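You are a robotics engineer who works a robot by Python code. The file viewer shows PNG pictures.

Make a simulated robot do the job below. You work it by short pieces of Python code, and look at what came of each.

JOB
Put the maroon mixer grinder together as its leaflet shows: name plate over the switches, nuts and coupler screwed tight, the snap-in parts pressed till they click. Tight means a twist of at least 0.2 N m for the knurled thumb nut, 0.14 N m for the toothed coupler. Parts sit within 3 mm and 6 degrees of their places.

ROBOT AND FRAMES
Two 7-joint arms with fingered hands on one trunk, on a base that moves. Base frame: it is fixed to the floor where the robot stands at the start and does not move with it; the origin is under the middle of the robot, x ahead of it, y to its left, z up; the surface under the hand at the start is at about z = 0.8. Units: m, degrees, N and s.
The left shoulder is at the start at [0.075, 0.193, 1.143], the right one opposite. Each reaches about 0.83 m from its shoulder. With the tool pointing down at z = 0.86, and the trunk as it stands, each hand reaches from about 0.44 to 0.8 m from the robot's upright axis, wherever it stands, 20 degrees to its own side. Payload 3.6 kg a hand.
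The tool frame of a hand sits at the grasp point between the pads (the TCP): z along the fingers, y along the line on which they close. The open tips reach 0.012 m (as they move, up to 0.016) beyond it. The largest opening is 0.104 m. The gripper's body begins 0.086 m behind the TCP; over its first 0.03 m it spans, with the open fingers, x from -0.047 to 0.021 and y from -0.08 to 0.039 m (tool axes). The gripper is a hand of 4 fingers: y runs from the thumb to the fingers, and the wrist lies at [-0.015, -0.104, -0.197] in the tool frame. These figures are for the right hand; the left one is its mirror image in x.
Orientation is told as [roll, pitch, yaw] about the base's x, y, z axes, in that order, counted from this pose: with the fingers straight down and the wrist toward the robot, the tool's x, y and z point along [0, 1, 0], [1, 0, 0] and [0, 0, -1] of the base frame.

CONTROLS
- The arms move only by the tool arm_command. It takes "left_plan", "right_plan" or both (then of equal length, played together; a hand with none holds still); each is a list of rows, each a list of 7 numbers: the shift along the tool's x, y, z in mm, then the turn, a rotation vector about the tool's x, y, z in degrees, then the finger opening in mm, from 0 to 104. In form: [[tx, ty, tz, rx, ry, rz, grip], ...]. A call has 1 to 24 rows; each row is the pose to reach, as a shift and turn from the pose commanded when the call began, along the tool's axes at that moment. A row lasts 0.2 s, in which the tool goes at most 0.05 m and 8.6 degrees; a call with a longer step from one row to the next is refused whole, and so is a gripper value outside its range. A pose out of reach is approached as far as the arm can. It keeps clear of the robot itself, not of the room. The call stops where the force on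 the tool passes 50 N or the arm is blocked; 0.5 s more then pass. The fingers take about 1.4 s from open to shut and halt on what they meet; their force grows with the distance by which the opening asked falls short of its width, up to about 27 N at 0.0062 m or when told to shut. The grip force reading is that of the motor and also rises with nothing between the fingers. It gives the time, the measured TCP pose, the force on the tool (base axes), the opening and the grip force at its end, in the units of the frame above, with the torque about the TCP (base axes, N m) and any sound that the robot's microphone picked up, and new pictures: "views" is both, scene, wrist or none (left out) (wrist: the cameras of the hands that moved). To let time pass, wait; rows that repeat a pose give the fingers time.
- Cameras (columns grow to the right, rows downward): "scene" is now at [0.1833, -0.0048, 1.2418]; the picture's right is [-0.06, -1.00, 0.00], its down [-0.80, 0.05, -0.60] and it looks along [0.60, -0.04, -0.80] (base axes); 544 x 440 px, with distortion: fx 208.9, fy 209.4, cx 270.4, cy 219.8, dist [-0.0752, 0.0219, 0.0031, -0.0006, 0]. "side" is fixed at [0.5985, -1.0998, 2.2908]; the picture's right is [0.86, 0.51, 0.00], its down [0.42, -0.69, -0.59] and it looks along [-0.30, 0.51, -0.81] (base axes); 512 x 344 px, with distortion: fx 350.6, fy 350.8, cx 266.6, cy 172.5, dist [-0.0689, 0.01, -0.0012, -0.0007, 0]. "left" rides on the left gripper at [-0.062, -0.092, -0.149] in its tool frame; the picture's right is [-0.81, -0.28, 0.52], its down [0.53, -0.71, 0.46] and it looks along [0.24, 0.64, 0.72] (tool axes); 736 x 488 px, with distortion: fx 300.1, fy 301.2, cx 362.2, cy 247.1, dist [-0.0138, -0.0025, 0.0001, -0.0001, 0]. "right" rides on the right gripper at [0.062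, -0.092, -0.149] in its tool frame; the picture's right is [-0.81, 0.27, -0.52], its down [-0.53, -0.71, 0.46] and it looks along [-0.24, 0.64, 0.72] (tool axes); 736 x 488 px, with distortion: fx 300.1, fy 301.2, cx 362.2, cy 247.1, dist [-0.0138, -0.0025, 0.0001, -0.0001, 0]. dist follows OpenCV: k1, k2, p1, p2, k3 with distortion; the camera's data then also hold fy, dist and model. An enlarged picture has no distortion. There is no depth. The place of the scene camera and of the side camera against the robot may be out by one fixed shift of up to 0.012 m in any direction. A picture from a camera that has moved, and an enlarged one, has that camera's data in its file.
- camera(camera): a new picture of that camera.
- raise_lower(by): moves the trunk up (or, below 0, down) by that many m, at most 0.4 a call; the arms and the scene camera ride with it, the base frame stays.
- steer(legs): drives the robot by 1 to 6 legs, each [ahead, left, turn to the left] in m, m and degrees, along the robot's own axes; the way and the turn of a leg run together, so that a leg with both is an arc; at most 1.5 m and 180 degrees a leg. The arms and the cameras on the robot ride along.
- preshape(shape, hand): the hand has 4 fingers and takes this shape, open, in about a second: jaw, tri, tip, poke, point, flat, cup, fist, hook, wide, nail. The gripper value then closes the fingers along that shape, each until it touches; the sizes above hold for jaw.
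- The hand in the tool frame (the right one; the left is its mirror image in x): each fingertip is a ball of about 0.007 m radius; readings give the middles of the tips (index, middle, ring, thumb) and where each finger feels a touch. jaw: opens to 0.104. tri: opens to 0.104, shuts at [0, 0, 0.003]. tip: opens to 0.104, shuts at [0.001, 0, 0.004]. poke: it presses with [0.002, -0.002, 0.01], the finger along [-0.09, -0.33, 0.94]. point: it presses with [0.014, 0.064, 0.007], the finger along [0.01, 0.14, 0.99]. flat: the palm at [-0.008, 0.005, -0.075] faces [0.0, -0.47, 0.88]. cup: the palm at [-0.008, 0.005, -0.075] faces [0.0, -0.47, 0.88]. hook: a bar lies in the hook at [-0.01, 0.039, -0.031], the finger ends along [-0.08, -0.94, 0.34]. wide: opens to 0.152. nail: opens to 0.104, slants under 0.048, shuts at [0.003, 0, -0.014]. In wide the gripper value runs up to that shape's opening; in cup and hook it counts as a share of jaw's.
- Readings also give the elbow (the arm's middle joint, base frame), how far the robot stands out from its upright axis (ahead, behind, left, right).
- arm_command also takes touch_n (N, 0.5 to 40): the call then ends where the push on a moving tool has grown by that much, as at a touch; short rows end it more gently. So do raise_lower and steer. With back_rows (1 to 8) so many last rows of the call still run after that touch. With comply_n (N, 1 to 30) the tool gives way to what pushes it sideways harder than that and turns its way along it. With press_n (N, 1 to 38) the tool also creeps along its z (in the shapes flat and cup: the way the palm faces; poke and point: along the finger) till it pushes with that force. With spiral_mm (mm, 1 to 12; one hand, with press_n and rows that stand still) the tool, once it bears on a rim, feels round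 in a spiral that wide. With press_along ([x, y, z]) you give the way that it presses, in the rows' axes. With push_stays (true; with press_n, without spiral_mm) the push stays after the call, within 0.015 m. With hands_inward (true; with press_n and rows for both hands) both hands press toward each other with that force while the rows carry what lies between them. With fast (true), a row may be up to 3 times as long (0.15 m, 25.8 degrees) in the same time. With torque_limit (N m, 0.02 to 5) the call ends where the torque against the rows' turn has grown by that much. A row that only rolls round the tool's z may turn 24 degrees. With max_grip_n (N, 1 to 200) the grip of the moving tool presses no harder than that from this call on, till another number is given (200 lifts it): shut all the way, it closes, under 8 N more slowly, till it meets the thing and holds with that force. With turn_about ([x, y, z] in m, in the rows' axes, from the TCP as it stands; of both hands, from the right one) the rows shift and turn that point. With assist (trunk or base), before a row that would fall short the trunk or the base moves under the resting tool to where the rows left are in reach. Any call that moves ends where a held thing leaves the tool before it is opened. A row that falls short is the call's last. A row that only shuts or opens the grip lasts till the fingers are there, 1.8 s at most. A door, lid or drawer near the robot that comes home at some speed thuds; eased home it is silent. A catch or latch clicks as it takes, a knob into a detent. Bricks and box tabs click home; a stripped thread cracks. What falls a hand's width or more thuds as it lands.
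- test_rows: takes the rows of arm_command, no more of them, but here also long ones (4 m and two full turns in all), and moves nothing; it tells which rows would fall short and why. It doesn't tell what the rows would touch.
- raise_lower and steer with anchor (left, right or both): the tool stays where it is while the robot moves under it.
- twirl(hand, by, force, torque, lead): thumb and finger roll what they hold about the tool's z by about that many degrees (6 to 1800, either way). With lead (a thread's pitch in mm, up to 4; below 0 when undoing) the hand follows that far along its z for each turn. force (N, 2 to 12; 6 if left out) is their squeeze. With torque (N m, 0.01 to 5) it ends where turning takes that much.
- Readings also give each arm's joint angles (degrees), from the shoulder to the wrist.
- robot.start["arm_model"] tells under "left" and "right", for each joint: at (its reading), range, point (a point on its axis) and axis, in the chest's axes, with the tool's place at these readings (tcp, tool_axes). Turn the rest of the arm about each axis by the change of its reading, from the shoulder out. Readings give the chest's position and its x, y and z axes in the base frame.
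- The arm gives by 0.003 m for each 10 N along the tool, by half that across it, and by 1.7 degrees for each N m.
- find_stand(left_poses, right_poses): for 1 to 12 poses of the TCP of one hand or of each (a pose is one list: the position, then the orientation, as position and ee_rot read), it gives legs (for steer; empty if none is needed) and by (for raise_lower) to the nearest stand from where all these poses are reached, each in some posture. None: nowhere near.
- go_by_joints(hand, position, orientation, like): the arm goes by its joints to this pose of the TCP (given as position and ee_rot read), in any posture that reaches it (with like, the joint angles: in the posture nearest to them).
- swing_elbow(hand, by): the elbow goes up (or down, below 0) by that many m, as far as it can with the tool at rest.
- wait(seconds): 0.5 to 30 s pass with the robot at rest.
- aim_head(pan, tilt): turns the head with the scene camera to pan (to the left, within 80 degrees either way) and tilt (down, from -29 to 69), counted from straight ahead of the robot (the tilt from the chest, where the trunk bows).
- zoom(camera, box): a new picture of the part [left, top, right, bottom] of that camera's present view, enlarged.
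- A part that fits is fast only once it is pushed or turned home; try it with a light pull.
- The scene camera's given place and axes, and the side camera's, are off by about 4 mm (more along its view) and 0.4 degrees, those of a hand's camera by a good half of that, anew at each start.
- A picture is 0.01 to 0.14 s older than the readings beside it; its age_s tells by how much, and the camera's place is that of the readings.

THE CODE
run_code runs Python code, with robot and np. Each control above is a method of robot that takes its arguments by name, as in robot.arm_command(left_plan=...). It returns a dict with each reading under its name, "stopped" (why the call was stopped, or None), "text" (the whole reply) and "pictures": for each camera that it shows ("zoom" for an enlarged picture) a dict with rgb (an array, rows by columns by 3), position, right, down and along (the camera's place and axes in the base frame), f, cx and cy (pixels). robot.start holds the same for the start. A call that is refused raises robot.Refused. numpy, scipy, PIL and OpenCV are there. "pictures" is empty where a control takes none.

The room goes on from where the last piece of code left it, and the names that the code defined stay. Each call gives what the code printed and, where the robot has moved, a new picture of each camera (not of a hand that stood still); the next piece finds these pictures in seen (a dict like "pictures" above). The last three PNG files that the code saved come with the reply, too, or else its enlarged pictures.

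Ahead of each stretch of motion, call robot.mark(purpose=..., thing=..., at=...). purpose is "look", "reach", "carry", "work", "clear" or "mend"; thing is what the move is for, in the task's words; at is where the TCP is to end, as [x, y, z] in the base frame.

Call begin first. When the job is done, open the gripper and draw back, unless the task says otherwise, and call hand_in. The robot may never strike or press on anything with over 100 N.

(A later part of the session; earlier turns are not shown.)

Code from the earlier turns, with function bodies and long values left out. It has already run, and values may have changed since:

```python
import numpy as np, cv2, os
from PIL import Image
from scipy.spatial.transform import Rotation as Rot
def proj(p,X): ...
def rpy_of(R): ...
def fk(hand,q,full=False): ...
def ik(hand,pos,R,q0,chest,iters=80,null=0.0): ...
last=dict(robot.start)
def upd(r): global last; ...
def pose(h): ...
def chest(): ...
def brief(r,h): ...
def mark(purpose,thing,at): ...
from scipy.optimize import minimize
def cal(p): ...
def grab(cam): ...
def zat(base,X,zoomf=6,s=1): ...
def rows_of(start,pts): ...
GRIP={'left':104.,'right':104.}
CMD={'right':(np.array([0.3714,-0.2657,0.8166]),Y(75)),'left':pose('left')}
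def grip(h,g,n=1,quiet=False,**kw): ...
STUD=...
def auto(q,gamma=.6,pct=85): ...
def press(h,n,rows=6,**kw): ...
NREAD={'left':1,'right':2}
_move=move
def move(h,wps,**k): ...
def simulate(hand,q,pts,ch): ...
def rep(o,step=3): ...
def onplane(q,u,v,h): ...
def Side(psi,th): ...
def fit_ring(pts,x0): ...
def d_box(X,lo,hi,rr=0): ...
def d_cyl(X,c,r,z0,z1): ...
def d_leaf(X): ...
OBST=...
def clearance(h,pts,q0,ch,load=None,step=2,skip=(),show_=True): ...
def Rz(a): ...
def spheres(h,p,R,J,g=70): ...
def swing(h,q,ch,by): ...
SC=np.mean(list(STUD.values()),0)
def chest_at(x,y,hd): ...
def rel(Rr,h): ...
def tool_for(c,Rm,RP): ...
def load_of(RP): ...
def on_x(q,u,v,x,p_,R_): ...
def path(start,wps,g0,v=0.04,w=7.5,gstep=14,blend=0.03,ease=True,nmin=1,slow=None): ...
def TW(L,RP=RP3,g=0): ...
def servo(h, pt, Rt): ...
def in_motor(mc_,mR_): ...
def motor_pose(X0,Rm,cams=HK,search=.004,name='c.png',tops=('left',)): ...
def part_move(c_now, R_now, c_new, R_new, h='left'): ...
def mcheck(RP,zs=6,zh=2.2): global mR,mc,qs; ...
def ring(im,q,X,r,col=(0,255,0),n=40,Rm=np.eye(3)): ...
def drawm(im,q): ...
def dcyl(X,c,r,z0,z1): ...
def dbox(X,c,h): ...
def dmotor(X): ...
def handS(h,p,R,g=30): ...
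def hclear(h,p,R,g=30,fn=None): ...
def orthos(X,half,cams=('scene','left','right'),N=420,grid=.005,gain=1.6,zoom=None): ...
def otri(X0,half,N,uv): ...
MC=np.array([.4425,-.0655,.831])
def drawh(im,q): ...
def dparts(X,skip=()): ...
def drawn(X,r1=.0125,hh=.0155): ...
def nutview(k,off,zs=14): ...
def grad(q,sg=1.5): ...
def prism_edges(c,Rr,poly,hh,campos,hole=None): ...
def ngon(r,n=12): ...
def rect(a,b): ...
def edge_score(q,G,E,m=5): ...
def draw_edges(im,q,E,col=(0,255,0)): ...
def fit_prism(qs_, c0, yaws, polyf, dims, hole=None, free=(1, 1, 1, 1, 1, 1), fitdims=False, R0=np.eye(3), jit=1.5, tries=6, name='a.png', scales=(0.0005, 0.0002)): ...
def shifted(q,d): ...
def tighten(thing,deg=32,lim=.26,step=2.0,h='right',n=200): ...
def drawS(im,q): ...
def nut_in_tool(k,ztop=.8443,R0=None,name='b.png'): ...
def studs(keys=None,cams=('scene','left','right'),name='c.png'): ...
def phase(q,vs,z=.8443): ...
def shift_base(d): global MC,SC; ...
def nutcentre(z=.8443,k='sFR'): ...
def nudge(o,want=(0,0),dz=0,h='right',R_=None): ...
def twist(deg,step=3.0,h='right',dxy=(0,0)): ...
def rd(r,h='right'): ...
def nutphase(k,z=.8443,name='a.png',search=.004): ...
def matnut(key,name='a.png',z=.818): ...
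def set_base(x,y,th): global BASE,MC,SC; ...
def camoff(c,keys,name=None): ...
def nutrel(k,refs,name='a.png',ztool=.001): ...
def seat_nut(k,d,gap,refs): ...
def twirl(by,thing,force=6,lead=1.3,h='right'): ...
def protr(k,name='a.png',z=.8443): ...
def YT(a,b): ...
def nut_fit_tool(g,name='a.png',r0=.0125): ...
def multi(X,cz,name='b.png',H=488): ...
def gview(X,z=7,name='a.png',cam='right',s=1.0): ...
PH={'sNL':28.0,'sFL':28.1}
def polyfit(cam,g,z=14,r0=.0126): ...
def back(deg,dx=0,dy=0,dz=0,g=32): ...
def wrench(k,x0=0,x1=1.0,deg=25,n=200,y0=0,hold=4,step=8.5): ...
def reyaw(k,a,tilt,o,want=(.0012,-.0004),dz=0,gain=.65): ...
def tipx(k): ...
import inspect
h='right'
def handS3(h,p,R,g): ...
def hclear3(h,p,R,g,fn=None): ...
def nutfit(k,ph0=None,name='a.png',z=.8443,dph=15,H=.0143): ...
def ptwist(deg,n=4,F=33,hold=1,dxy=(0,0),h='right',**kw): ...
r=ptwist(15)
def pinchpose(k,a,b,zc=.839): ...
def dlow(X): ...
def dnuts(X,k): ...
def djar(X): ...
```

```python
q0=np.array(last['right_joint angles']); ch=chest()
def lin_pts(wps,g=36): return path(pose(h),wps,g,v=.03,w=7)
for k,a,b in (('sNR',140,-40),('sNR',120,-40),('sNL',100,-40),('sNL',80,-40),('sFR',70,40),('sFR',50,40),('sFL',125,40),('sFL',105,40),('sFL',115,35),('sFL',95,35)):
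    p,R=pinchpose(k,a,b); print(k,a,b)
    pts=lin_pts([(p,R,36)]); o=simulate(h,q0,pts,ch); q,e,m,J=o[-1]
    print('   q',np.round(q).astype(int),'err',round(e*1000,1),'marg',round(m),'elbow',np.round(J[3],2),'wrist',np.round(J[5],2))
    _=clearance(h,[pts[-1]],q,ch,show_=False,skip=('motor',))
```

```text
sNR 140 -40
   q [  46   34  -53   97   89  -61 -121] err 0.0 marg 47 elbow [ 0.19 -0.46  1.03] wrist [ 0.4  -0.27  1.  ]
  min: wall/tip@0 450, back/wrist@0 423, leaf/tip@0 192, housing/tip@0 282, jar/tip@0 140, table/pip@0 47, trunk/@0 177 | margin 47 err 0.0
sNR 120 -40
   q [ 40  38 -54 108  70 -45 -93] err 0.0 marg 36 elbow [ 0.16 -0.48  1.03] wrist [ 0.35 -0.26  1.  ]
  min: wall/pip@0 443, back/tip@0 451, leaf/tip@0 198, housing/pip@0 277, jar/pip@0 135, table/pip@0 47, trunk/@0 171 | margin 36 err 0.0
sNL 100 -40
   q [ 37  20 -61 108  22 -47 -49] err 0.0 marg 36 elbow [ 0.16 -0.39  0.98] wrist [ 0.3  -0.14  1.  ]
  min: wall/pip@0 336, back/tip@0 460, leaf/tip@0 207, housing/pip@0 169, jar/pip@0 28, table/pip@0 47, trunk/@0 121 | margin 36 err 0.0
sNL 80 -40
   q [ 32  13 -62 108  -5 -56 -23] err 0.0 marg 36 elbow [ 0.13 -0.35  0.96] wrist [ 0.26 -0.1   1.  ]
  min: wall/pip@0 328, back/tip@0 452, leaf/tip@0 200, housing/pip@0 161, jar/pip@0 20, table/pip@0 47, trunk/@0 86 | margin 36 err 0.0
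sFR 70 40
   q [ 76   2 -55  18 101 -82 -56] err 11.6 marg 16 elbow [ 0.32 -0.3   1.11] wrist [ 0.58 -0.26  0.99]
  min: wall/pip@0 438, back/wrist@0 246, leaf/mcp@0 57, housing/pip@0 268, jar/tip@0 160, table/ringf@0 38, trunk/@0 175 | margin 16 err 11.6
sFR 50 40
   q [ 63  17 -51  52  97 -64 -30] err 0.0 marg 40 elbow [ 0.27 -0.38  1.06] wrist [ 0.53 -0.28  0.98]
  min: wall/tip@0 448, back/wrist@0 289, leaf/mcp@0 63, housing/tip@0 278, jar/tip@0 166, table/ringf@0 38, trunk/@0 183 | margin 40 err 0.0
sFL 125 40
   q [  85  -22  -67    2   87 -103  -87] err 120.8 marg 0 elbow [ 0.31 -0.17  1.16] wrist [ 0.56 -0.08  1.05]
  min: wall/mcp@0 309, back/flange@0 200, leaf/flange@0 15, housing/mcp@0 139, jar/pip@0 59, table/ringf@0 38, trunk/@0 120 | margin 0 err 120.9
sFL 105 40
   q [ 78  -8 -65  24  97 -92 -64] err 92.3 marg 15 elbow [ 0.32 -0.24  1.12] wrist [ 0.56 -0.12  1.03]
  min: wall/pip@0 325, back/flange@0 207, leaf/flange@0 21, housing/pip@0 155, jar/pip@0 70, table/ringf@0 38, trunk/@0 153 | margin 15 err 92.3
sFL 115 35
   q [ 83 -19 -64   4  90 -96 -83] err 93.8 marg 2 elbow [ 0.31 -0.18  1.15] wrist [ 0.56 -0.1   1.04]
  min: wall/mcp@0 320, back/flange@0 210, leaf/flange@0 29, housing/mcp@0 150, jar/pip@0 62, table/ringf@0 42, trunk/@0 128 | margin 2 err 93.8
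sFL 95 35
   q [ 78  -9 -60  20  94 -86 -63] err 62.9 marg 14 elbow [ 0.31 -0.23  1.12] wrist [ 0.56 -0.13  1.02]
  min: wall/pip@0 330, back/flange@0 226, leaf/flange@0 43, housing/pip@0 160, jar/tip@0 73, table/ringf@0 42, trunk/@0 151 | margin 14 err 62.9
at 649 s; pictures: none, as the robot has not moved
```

```python
p,R=pose(h); print(hclear3(h,p+[0,0,.013],R,104))
pp,Rp=pinchpose('sNR',138,-40); hov=pp-Rp[:,2]*.016
mark('mend','knurled thumb nut',hov)
r=upd(robot.arm_command(right_plan=[[0,0,-8,0,0,0,2.2],[0,0,-17,0,0,0,2.2],[0,0,-22,0,0,0,6]])); GRIP[h]=6
r=upd(robot.preshape(shape='tip',hand=h)); GRIP[h]=104; CMD[h]=pose(h); NREAD[h]=1; brief(r,h)
pts=path(CMD[h],[(hov,Rp,38)],104,v=.02,w=7)
print(min(hclear(h,p_,R_,g_) for p_,R_,g_ in pts), min(min(X[2]-r_ for n,X,r_ in handS(h,p_,R_,g_)) for p_,R_,g_ in pts))
r=move(h,[(hov,Rp,38)],v=.02,w=7,hold=1)
o,ph=nutfit('sNR',None,H=.0128)
```

```text
(0.0123119063583773, 'ringt')
t=651.1 stop=None pos=[0.3968, -0.1107, 0.8615] rot=[-0.4, -2.2, 147.9] F=[0.5, 0.0, 0.2] T=[-0.02, 0.0, 0.02] w=0.0936 g=0.1
   q=[69.1, 14.6, -65.5, 71.8, 89.7, -94.3, -97.6] elbow=[0.2957, -0.3607, 1.0747]
(0.011721653247348529, 'ringt') 0.8438736888683441
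t=653.7 stop=None pos=[0.3855, -0.1204, 0.852] rot=[-40.1, 0.1, 138.0] F=[-0.3, -0.1, 1.0] T=[-0.01, -0.04, 0.01] w=0.0426 g=3.7
   q=[44.1, 36.6, -51.6, 102.0, 87.1, -59.5, -116.8] elbow=[0.175, -0.4765, 1.0313]
   > right joints allow a turn about the tool's z of: [120.0, -190.0]
   meas-cmd [-1.4  1.8 -1.9]
in tool [-2.8 -2.6 12.4] phase 3.2 score [-0.63 -0.63 -0.63 -0.63]
at 654 s; pictures: scene, right, side, a.png
```

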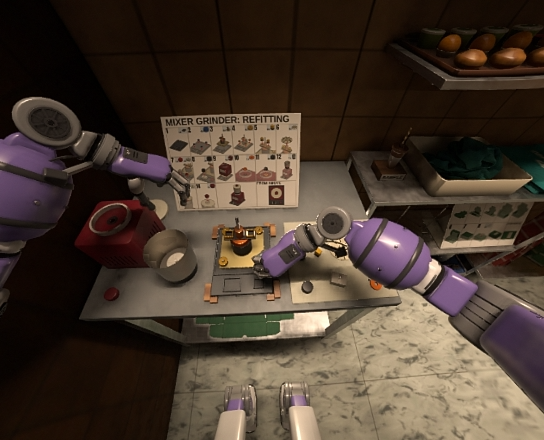

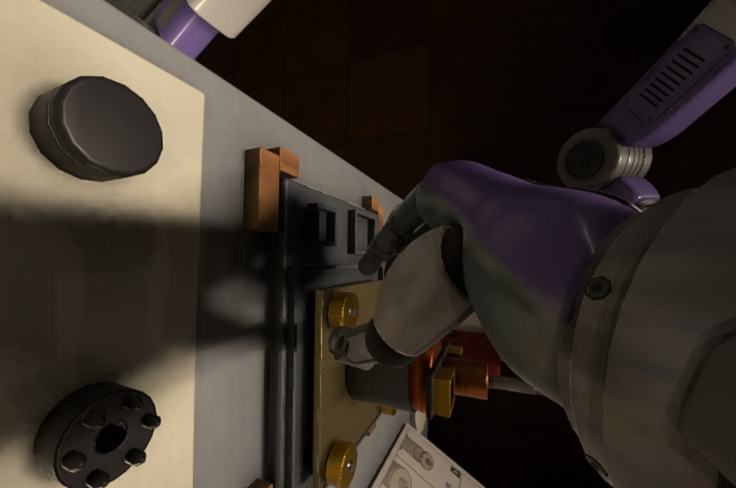

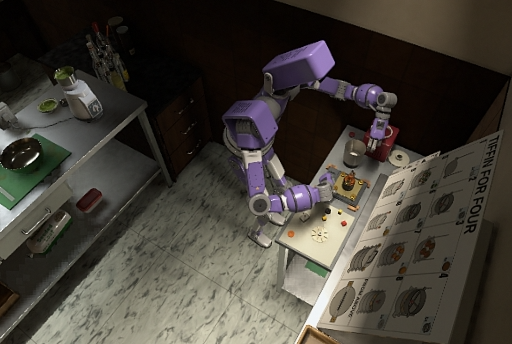

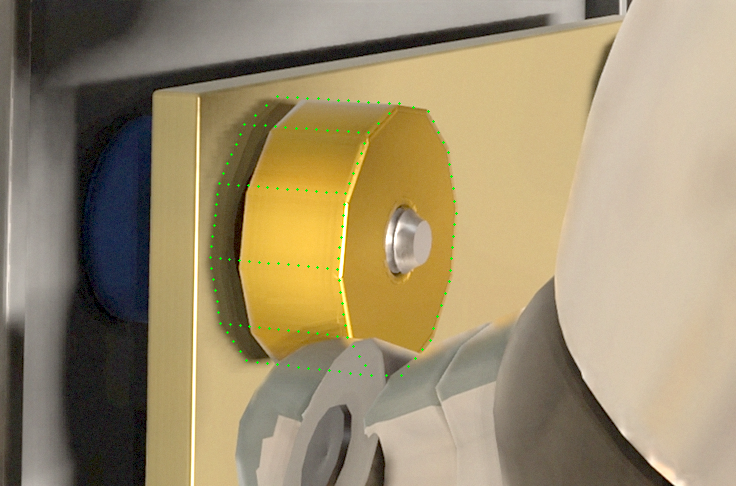

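```python
p,R=pose(h); print('by base xy',np.round(R.T@(np.array([*STUD['sNR'][:2],.8443])-p)*1000,1), 'want', np.round((np.array([0,0,.0035])+R.T@[0,0,.005])*1000,1))
pp,Rp=pinchpose('sNR',138,-40,zc=.8395)
mark('work','knurled thumb nut',pp)
r=move(h,[(pp,Rp,36)],v=.007,hold=1)
def trio(k,name='b.png',cams=(('right',7),('left',8),('scene',14))):
    ims=[]; X=np.array([*STUD[k][:2],.8443]); p,R=pose(h); T=[p+R@np.array(t) for t in (last[h+'_fingertips'][0],last[h+'_fingertips'][3])]
    for cam,z in cams:
        q=zat(grab(cam),X-[0,0,.003],z)
        if q is None: continue
        q=cal(q); im=auto(q); draw_edges(im,q,prism_edges(X,Rz(0),ngon(.0125,24),0,q['position']))
        for t in T:
            u,v=proj(q,t)[0]; rr=q['f']*.007/np.linalg.norm(t-q['position']); cv2.circle(im,(int(u),int(v)),int(rr),(255,0,0),1)
        ims.append(cv2.resize(im,(int(im.shape[1]*440/im.shape[0]),440)))
    Image.fromarray(np.hstack(ims)).save(name)
o,ph=nutfit('sNR',4,H=.010); trio('sNR')
p,R=pose(h); print('by base xy',np.round(R.T@(np.array([*STUD['sNR'][:2],.8443])-p)*1000,1))
```

```text
by base xy [-4.3 -2.2 13.7] want [-3.2 -0.  -0.3]
t=655.3 stop=None pos=[0.3915, -0.1135, 0.8418] rot=[-40.1, 0.1, 138.0] F=[0.5, 0.2, -0.5] T=[0.01, 0.03, 0.02] w=0.0365 g=0.0
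   q=[44.6, 34.5, -52.2, 98.7, 86.9, -59.4, -118.4] elbow=[0.1801, -0.4643, 1.0284]
   > right joints allow a turn about the tool's z of: [110.0, -190.0]
   meas-cmd [-2.3  1.1 -0.4]
in tool [-4.3 -2.5  0.4] phase 11.2 score [-0.76 -0.76 -0.74 -0.74]
by base xy [-3.9 -2.4  0. ]
at 655 s; pictures: scene, right, side, a.png, b.png
```

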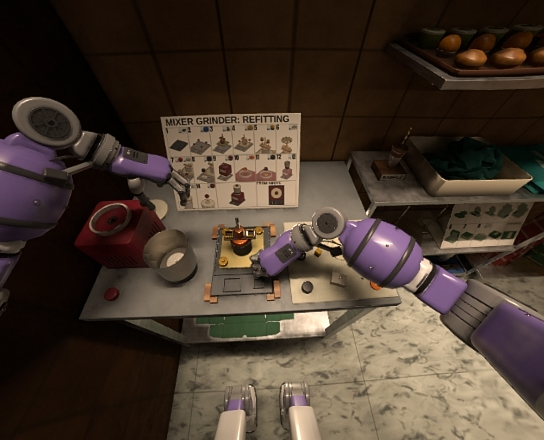

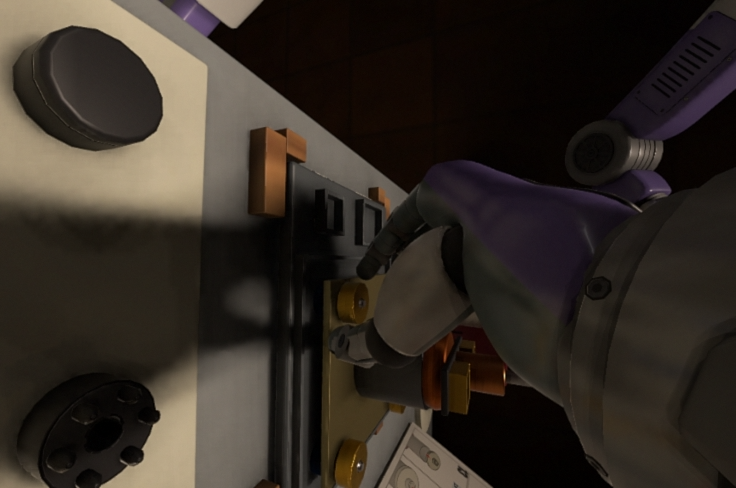

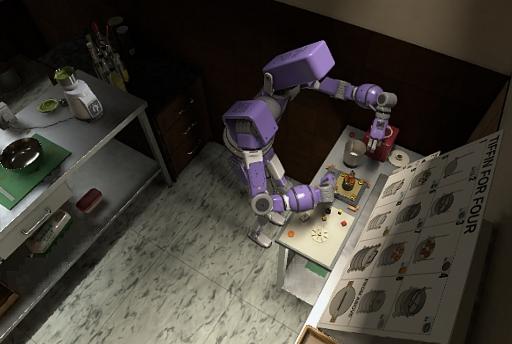

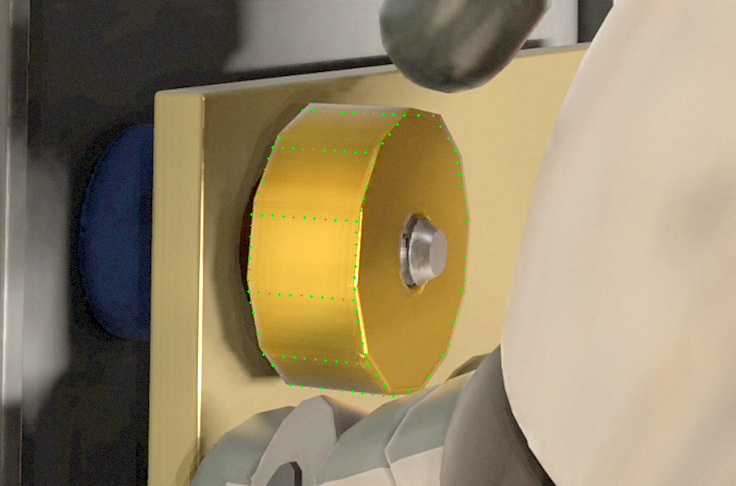

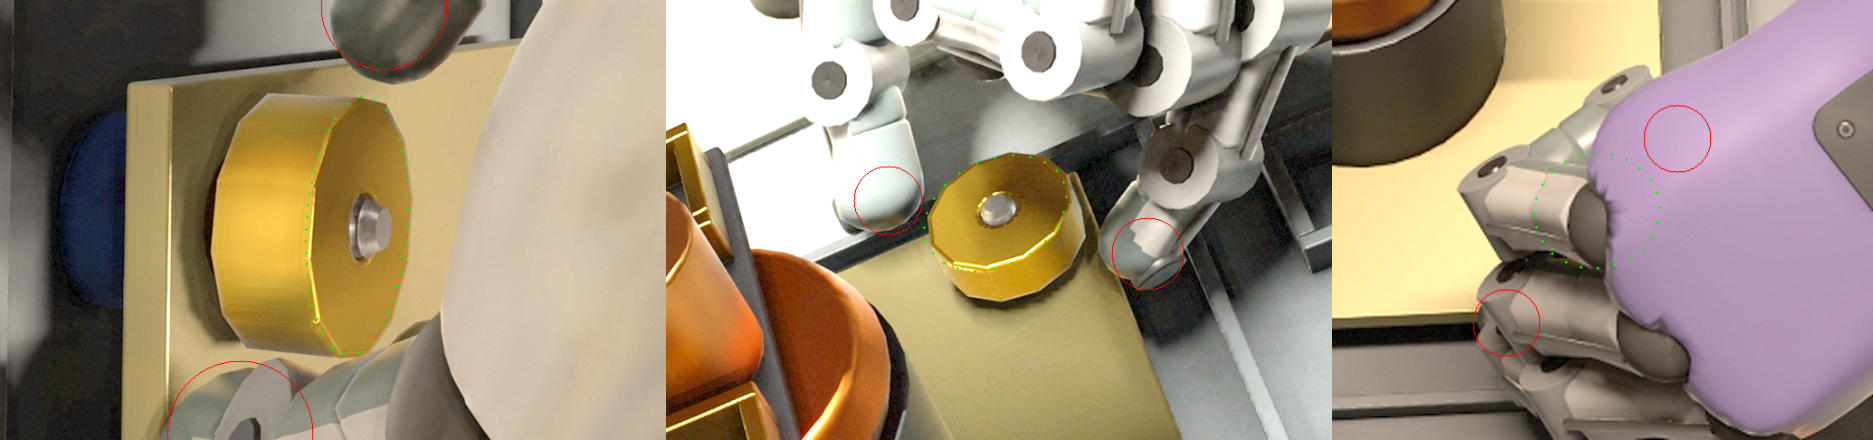

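```python
def lphase(k,name=None,cam='left',z=9):
    X=np.array([*STUD[k][:2],.8443]); q=cal(zat(grab(cam),X-[0,0,.004],z)); G=grad(q,1.3); res=[]
    for ph in np.arange(0,30,5.):
        for dx,dy in ((0,0),(1.2,0),(-1.2,0),(0,1.2),(0,-1.2)):
            def E(x):
                e=prism_edges(X+[x[0]/1000,x[1]/1000,0],Rz(ph+x[2]),ngon(.0125+x[3]/1000),.0100,q['position']); return e[np.abs(e[:,0,2]-e[:,1,2])<1e-6]
            x0=np.array([dx,dy,0,0.]); s=minimize(lambda x:-edge_score(q,G,E(x),m=8),x0,method='Nelder-Mead',options=dict(xatol=.02,fatol=1e-5,maxfev=160,initial_simplex=[x0,x0+[.5,0,0,0],x0+[0,.5,0,0],x0+[0,0,2,0],x0+[0,0,0,.2]])); res.append((s.fun,(ph+s.x[2])%30,s.x,E(s.x)))
    res.sort(key=lambda a:a[0]); f,ph,d,e=res[0]; im=auto(q); draw_edges(im,q,e)
    if name: Image.fromarray(im).save(name)
    print(cam,'phase',[round(a[1],1) for a in res[:4]],'off',np.round(d[:2],1),'score',round(f,2)); return ph,im
ph0,im0=lphase('sNR')
def leanturn(k,deg,step=4,N=24,lim=.28,gopen=36):
    c,Rc=CMD[h]; C=c+Rc@np.array([0,0,.0035])
    r=grip(h,0,max_grip_n=N,quiet=True); p,R=pose(h); print('closed w',r[h+'_width'],'g',r[h+'_grip_force'],'F',np.round(R.T@r[h+'_wrist_force'],1),'T',r[h+'_ft_torque'],'tips',r[h+'_fingertips'][0],r[h+'_fingertips'][3],'touch',r.get(h+'_touch') if h+'_touch' in r['text'] else None)
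    if not .019<r[h+'_width']<.027: print('bad pinch'); return grip(h,gopen)
    n=int(round(deg/step)); pts=[(C+Rz(-deg*(i+1)/n)@(c-C),Rz(-deg*(i+1)/n)@Rc,0) for i in range(n)]
    r=upd(robot.arm_command(**{h+'_plan':rows_of((c,Rc),pts)},torque_limit=lim)); p2,R2=pose(h); txt=r['text']
    F=np.array(r[h+'_wrist_force']); T=np.array(r[h+'_ft_torque'])+np.cross(-R2@np.array([0,0,.0035]),F)
    print('turned',round(Rot.from_matrix(R2@R.T).as_rotvec(degrees=True)[2],1),'stop',r['stopped'],'F',np.round(R2.T@F,1),'T(nut)',np.round(T,3),'w',r[h+'_width'],'g',r[h+'_grip_force'],'tips',r[h+'_fingertips'][0],r[h+'_fingertips'][3],'touch',r.get(h+'_touch') if h+'_touch' in txt else None,'|',txt[txt.find('head pan')+28:])
    r2=grip(h,gopen,quiet=True); CMD[h]=pose(h); NREAD[h]=1; brief(r2,h); return r
c,Rc=CMD[h]; t=c+[.0018,.0001,0]; mark('work','knurled thumb nut',t)
r=move(h,[(t,Rc,33)],v=.004,hold=1)
o,ph=nutfit('sNR',8,H=.010,name=None)
trio('sNR','b.png',(('right',7),('left',8)))
Image.fromarray(im0).save('a.png')
```

```text
left phase [6.2, 6.2, 6.2, 6.2] off [-0.7 -0.1] score -1.4
t=656.2 stop=None pos=[0.3954, -0.1143, 0.8447] rot=[-40.1, 0.1, 138.0] F=[0.7, 0.0, 0.0] T=[0.01, 0.0, 0.01] w=0.0331 g=0.1
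   q=[44.9, 34.4, -52.1, 98.4, 87.0, -59.7, -118.4] elbow=[0.1851, -0.4681, 1.029]
   > right joints allow a turn about the tool's z of: [110.0, -190.0]
   meas-cmd [ 0.6 -0.2  2.6]
in tool [-1.   2.3  1.3] phase 11.7 score [-0.76 -0.76 -0.76 -0.75]
at 656 s; pictures: scene, right, side, b.png, a.png
```

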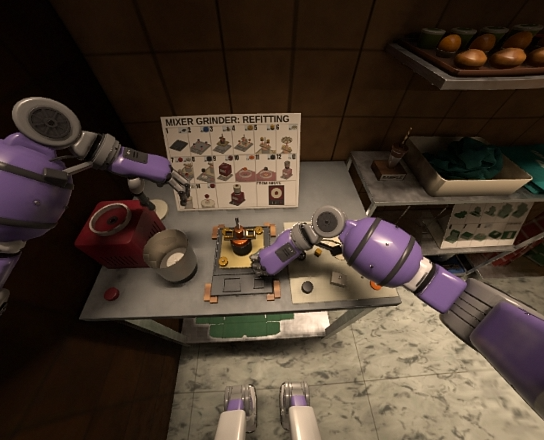

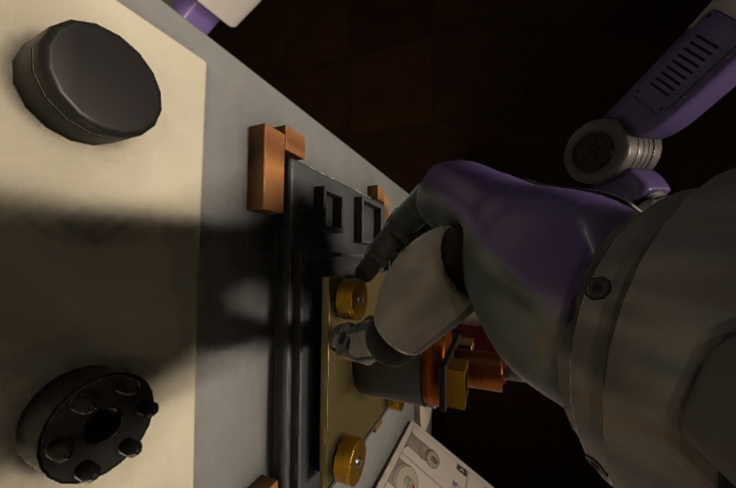

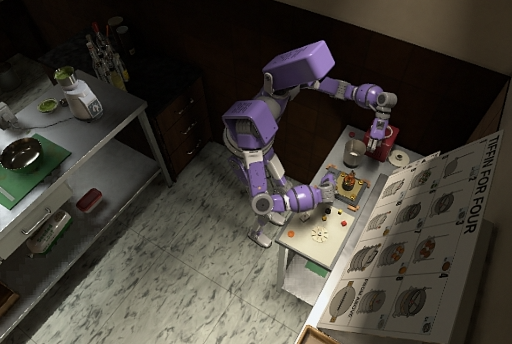

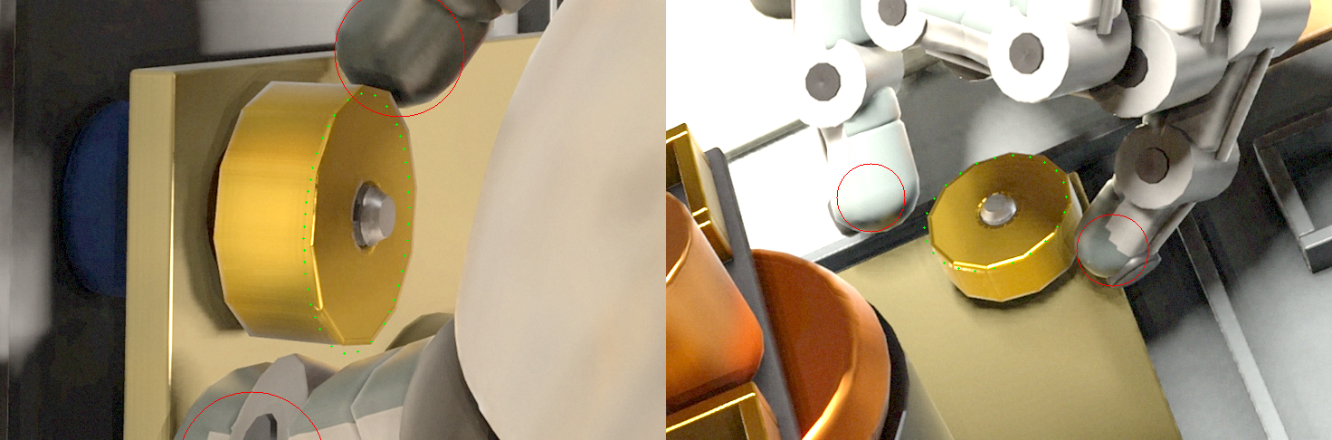

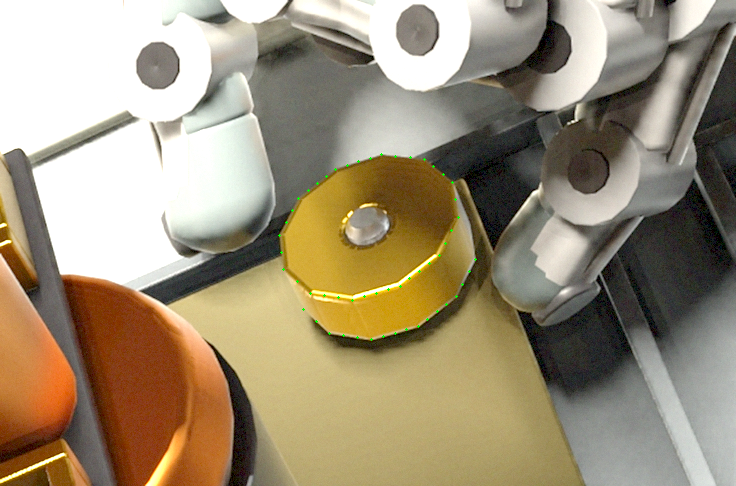

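```python
c,Rc=CMD[h]; t=c+Rc[:,1]*.0012+[0,0,-.0006]; mark('work','knurled thumb nut',t)
r=move(h,[(t,Rc,33)],v=.002,hold=1)
o,ph=nutfit('sNR',11,H=.010,name=None)
trio('sNR','b.png',(('right',7),('left',8)))
```

```text
t=656.7 stop=None pos=[0.3954, -0.1139, 0.8412] rot=[-40.1, 0.1, 138.0] F=[0.1, -0.5, -0.5] T=[-0.01, 0.0, 0.03] w=0.0337 g=0.0
   q=[44.8, 34.3, -52.1, 98.3, 87.0, -59.6, -118.6] elbow=[0.1818, -0.4655, 1.0282]
   > right joints allow a turn about the tool's z of: [110.0, -190.0]
   meas-cmd [ 1.3 -0.5 -0.9]
in tool [-1.7  2.1 -2.6] phase 11.5 score [-0.78 -0.78 -0.78 -0.57]
at 657 s; pictures: scene, side, b.png
```

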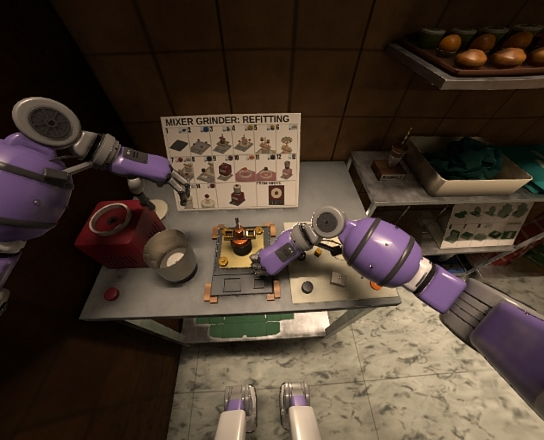

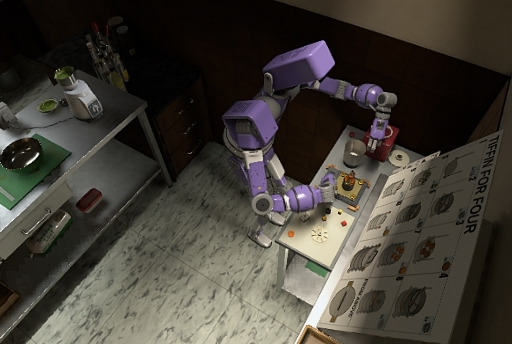

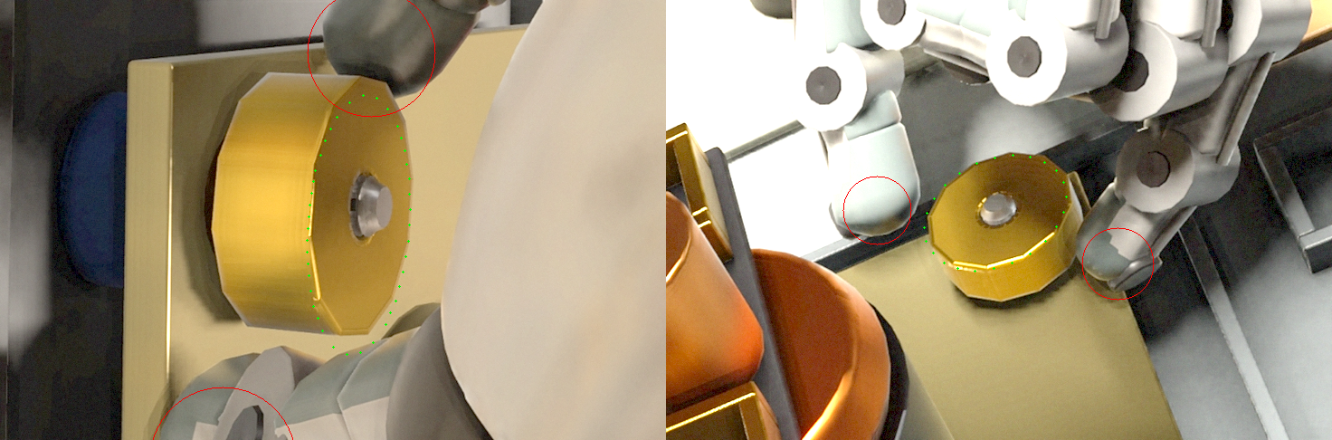

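```python
mark('work','knurled thumb nut',pose(h)[0])
r=leanturn('sNR',40,4,24,.28)
ph1,im1=lphase('sNR','a.png')
trio('sNR','b.png',(('right',7),('left',8)))
```

```text
closed w 0.0186 g 24.5 F [ 2.  -1.3 -2.9] T [-0.02, 0.0, 0.02] tips [0.0004, 0.0169, 0.0039] [0.0017, -0.0157, 0.0025] touch [[-0.0006, 0.0136, 0.0053], None, None, [0.0004, -0.0111, 0.0045]]
bad pinch
t=659.6 stop=None pos=[0.3947, -0.1143, 0.8434] rot=[-40.2, 0.1, 138.0] F=[0.3, -0.5, 0.5] T=[0.01, 0.0, 0.02] w=0.0357 g=0.1
   q=[44.8, 34.3, -52.2, 98.3, 87.0, -59.6, -118.6] elbow=[0.1824, -0.4659, 1.0292]
   > right joints allow a turn about the tool's z of: [110.0, -190.0]
   tips [[-0.0001, 0.0257, 0.0044], [-0.0086, -0.0044, -0.0492], [-0.0253, -0.0075, -0.0565], [-0.0006, -0.0264, 0.0026]]
left phase [6.4, 6.4, 6.4, 6.4] off [-0.8 -0.1] score -1.37
at 660 s; pictures: scene, side, a.png, b.png
```

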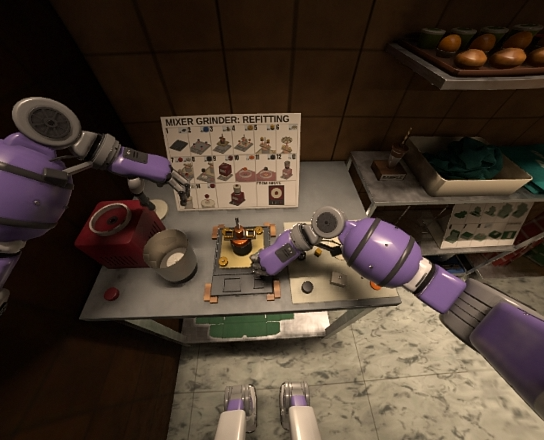

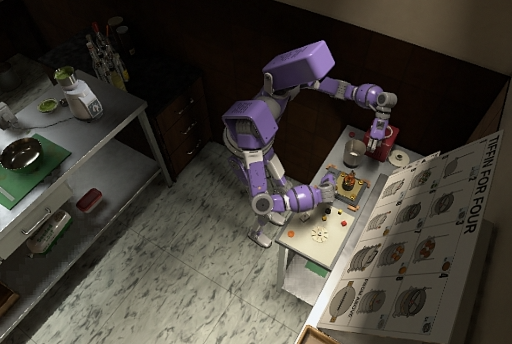

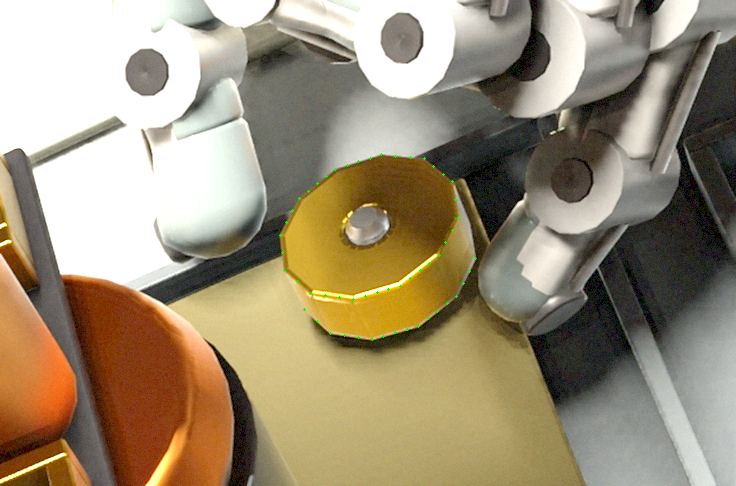

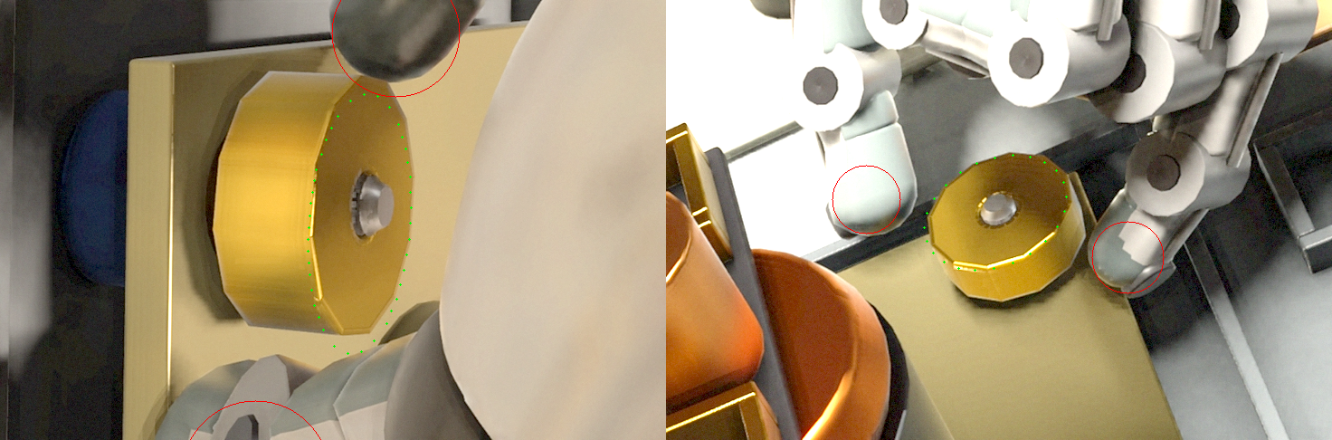

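```python
def leanturn(k,deg,step=4,N=24,lim=.28,gopen=36,wr=(.0155,.027)):
    c,Rc=CMD[h]
    r=grip(h,0,max_grip_n=N,quiet=True); p,R=pose(h); tc=r.get(h+'_touch') if h+'_touch' in r['text'] else None
    print('closed w',r[h+'_width'],'g',r[h+'_grip_force'],'F',np.round(R.T@r[h+'_wrist_force'],1),'T',r[h+'_ft_torque'],'tips',r[h+'_fingertips'][0],r[h+'_fingertips'][3],'touch',tc)
    if not wr[0]<r[h+'_width']<wr[1]: print('bad pinch'); return grip(h,gopen)
    oc=np.array([0,0,.0045]) if not(tc and tc[0] and tc[3]) else (np.array(tc[0])+np.array(tc[3]))/2*.6+.4*np.array([0,0,.0045]); C=c+Rc@oc
    n=int(round(deg/step)); pts=[(C+Rz(-deg*(i+1)/n)@(c-C),Rz(-deg*(i+1)/n)@Rc,0) for i in range(n)]
    r=upd(robot.arm_command(**{h+'_plan':rows_of((c,Rc),pts)},torque_limit=lim)); p2,R2=pose(h); txt=r['text']
    F=np.array(r[h+'_wrist_force']); T=np.array(r[h+'_ft_torque'])+np.cross(-R2@oc,F)
    print('turned',round(Rot.from_matrix(R2@R.T).as_rotvec(degrees=True)[2],1),'stop',r['stopped'],'F',np.round(R2.T@F,1),'T(nut)',np.round(T,3),'w',r[h+'_width'],'g',r[h+'_grip_force'],'tips',r[h+'_fingertips'][0],r[h+'_fingertips'][3],'touch',r.get(h+'_touch') if h+'_touch' in txt else None,'|',txt[txt.find('head pan')+28:])
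    r2=grip(h,gopen,quiet=True); CMD[h]=pose(h); NREAD[h]=1; brief(r2,h); return r
mark('work','knurled thumb nut',pose(h)[0])
r=leanturn('sNR',40,4,24,.28)
ph1,im1=lphase('sNR','a.png')
trio('sNR','b.png',(('right',7),('left',8)))
```

```text
closed w 0.0205 g 24.0 F [-1.8  0.2  0.3] T [-0.01, -0.05, -0.11] tips [-0.0009, 0.0183, 0.0038] [0.0004, -0.0149, 0.0018] touch [[0.0007, 0.0142, 0.0032], None, None, [0.0002, -0.0109, 0.0029]]
turned -34.4 stop stopped in row 10 (right hand): the torque grew by the amount asked; the commanded pose is now the measured one F [-0.6  1.2  0.2] T(nut) [-0.004  0.011  0.238] w 0.0183 g 24.1 tips [-0.0002, 0.0148, 0.0032] [-0.0016, -0.017, 0.0027] touch [[0.0, 0.0121, 0.004], None, None, [-0.0013, -0.0119, 0.0023]] | 
stopped in row 10 (right hand): the torque grew by the amount asked; the commanded pose is now the measured one
t=666.0 stop=None pos=[0.3925, -0.1134, 0.8409] rot=[-39.7, -0.5, 102.9] F=[-0.4, -0.1, -1.0] T=[0.02, 0.08, 0.0] w=0.0387 g=0.1
   q=[28.0, 32.7, -46.4, 114.7, 42.5, -44.8, -69.6] elbow=[0.1144, -0.4563, 0.9959]
   > right joints allow a turn about the tool's z of: [60.0, -220.0]
left phase [4.9, 4.9, 4.9, 4.9] off [-0.4 -0.3] score -1.07
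at 666 s; pictures: scene, right, side, a.png, b.png
```

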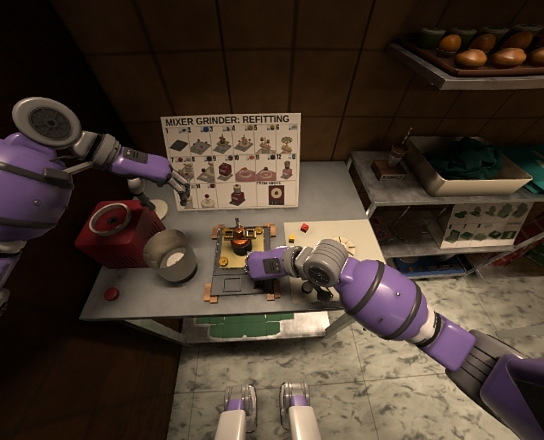

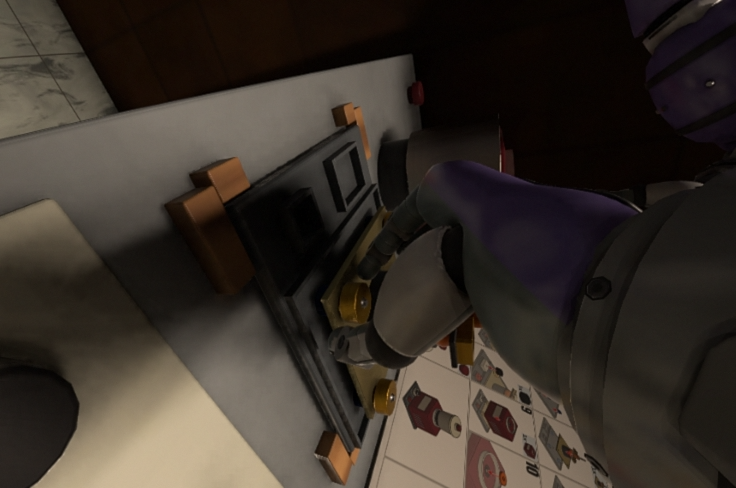

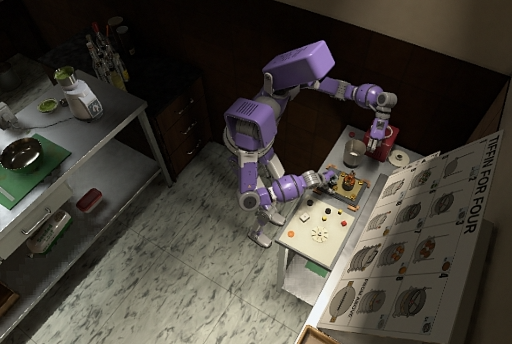

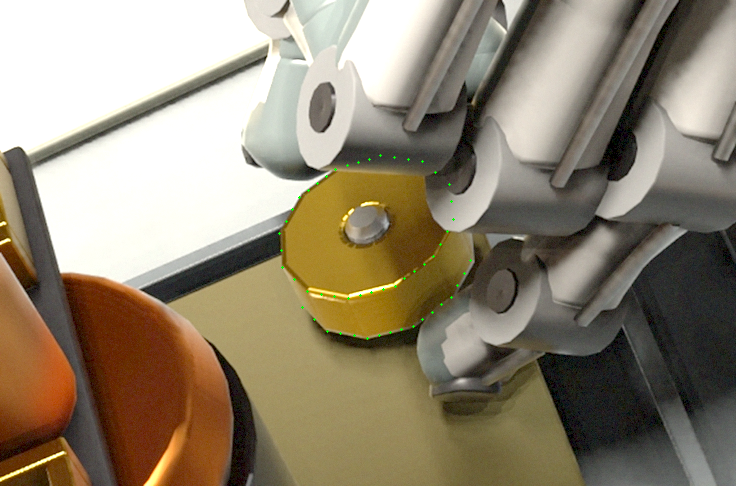

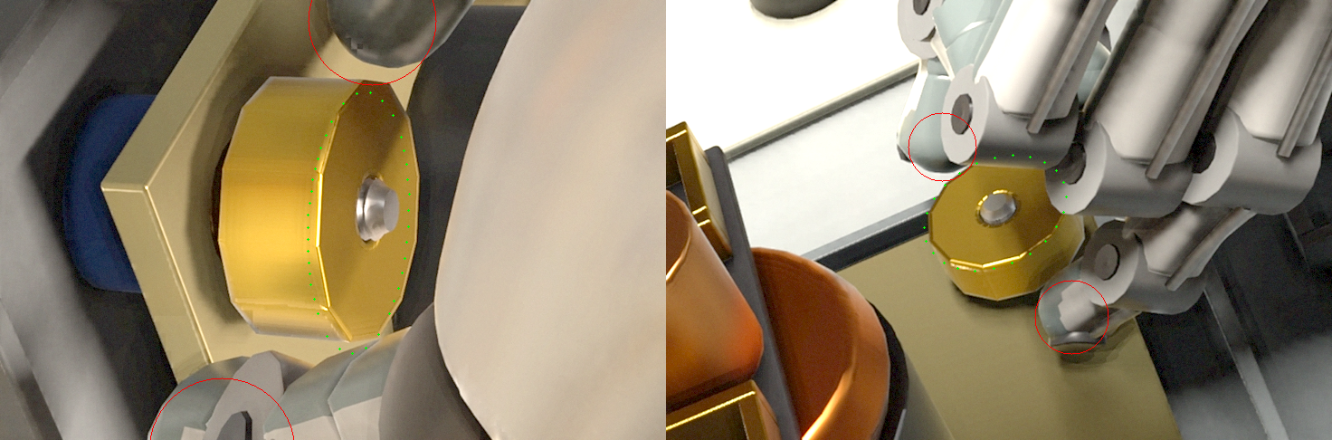

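```python
mark('work','knurled thumb nut',pose(h)[0])
r=leanturn('sNR',10,3.33,24,.38)
ph1,im1=lphase('sNR','a.png')
trio('sNR','b.png',(('right',7),('left',8)))
```

```text
closed w 0.0222 g 24.0 F [ 0.9  0.1 -0.8] T [0.01, 0.0, 0.01] tips [-0.0003, 0.0162, 0.0023] [-0.0003, -0.0165, 0.0038] touch [[-0.0003, 0.0122, 0.0037], None, None, [0.0009, -0.0116, 0.0029]]
turned -9.9 stop None F [ 4.2 -0.3 -5. ] T(nut) [ 0.011 -0.017  0.009] w 0.0193 g 24.3 tips [0.0024, 0.0152, 0.0028] [0.0019, -0.0153, 0.0021] touch [[0.0006, 0.0109, 0.0036], None, None, [0.0006, -0.0113, 0.0024]] | 
t=670.9 stop=None pos=[0.3884, -0.1131, 0.8403] rot=[-39.8, -0.5, 93.0] F=[0.3, -0.1, -0.9] T=[0.04, 0.0, -0.01] w=0.0337 g=0.0
   q=[21.0, 27.3, -42.3, 117.9, 26.5, -47.9, -58.9] elbow=[0.0811, -0.4329, 0.9762]
   > right joints allow a turn about the tool's z of: [40.0, -230.0]
left phase [4.2, 4.2, 4.2, 4.1] off [-0.7 -0.4] score -1.19
at 671 s; pictures: scene, right, side, a.png, b.png
```

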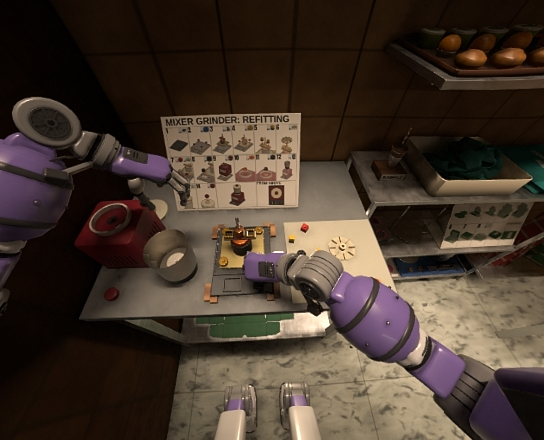

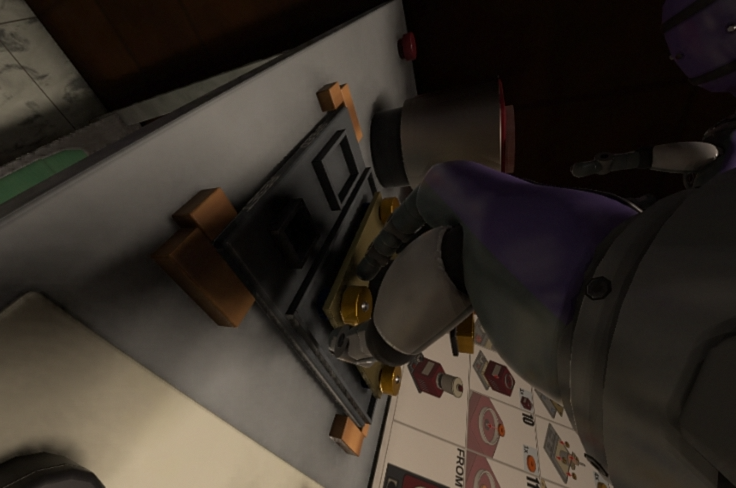

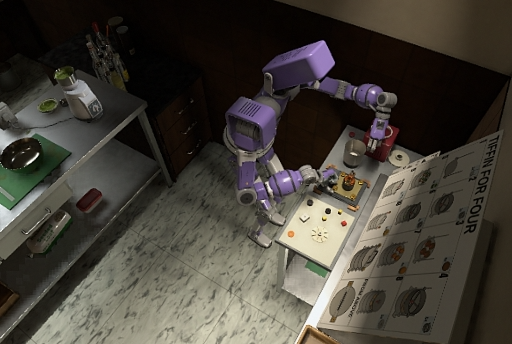

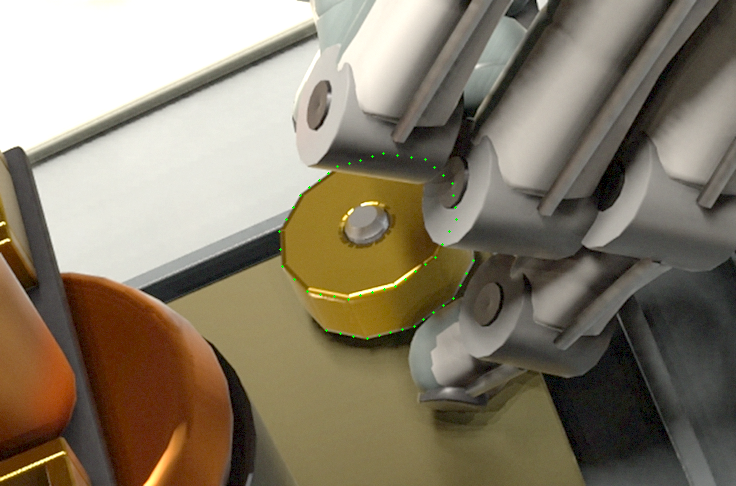

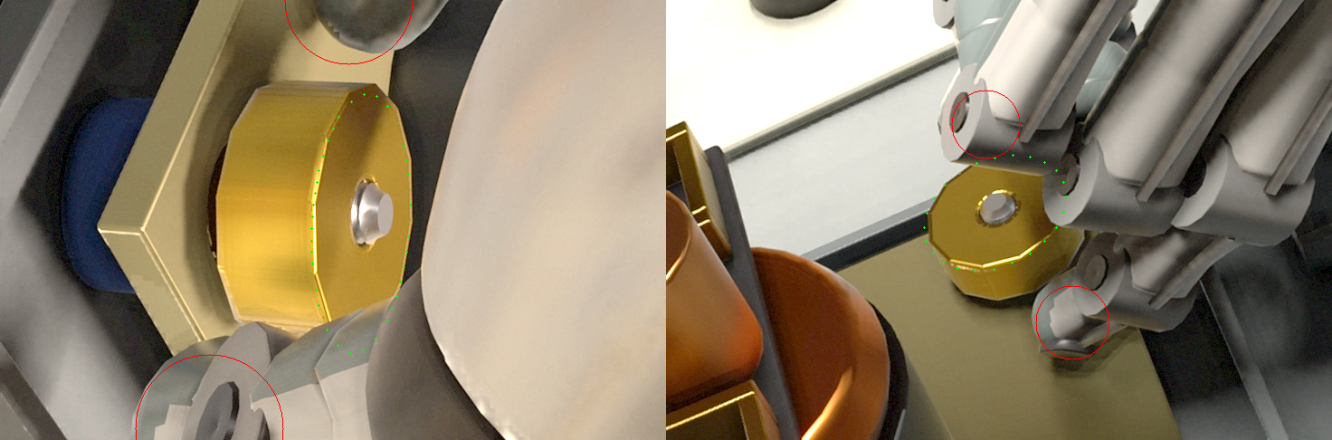

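```python
PH['sNR']=4.5
ch=chest()
def fkb(q,hand='right',ch_=None):
    c=ch_ or ch; p,R=fk(hand,np.array(q))[:2]; return c[0]+c[1]@p, c[1]@R
Q=[[44.6,34.5,-52.2,98.7,86.9,-59.4,-118.4],[44.9,34.4,-52.1,98.4,87.0,-59.7,-118.4],[44.8,34.3,-52.1,98.3,87.0,-59.6,-118.6],[44.8,34.3,-52.2,98.3,87.0,-59.6,-118.6],[28.0,32.7,-46.4,114.7,42.5,-44.8,-69.6],[21.0,27.3,-42.3,117.9,26.5,-47.9,-58.9]]
for q in Q: print(np.round(fkb(q)[0]*1000,1))
print(pose(h)[0])
ph,_=lphase('sNL','a.png'); ph,_=lphase('sFL',None); ph,_=lphase('sFR',None)
pp,Rp=pinchpose('sNL',106,-40,zc=.8393); c,Rc=CMD[h]
wps=[(c-Rc[:,2]*.022,Rc,38),(pp-Rp[:,2]*.022,Rp,36),(pp,Rp,35)]
pts=path(CMD[h],wps,GRIP[h],v=.02)
print([ (round(a*1000),n) for a,n in [min((min(dmotor(X),djar(X),min(dcyl(X,STUD[j],.0125,.83,.8467) for j in STUD))-r_,n) for n,X,r_ in handS(h,p_,R_,g_)) for p_,R_,g_ in pts]])
_=clearance(h,pts,np.array(last['right_joint angles']),ch,skip=('motor',),show_=False)
```

```text
[ 392.  -114.   843.1]
[ 394.3 -114.8  843.9]
[ 394.1 -114.1  843.3]
[ 393.4 -113.9  842.8]
[ 390.4 -112.7  841.3]
[ 387.2 -112.2  842.1]
[ 0.3884 -0.1131  0.8403]
left phase [28.0, 28.0, 28.0, 28.0] off [-0.8 -0.1] score -1.18
left phase [0.5, 0.5, 0.5, 0.5] off [-0.5  0. ] score -1.32
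left phase [0.0, 0.0, 0.0, 0.0] off [-0.3 -0.5] score -1.57
[(8, 'tip'), (5, 'tip'), (2, 'tip'), (5, 'tip'), (7, 'tip'), (4, 'tip'), (6, 'tip'), (5, 'tip'), (5, 'tip')]
  min: wall/pip@8 338, back/tip@8 457, leaf/tip@8 204, housing/pip@8 172, jar/pip@8 31, table/pip@8 48, trunk/@1 100 | margin 23 err 0.0
at 671 s; pictures: a.png
```

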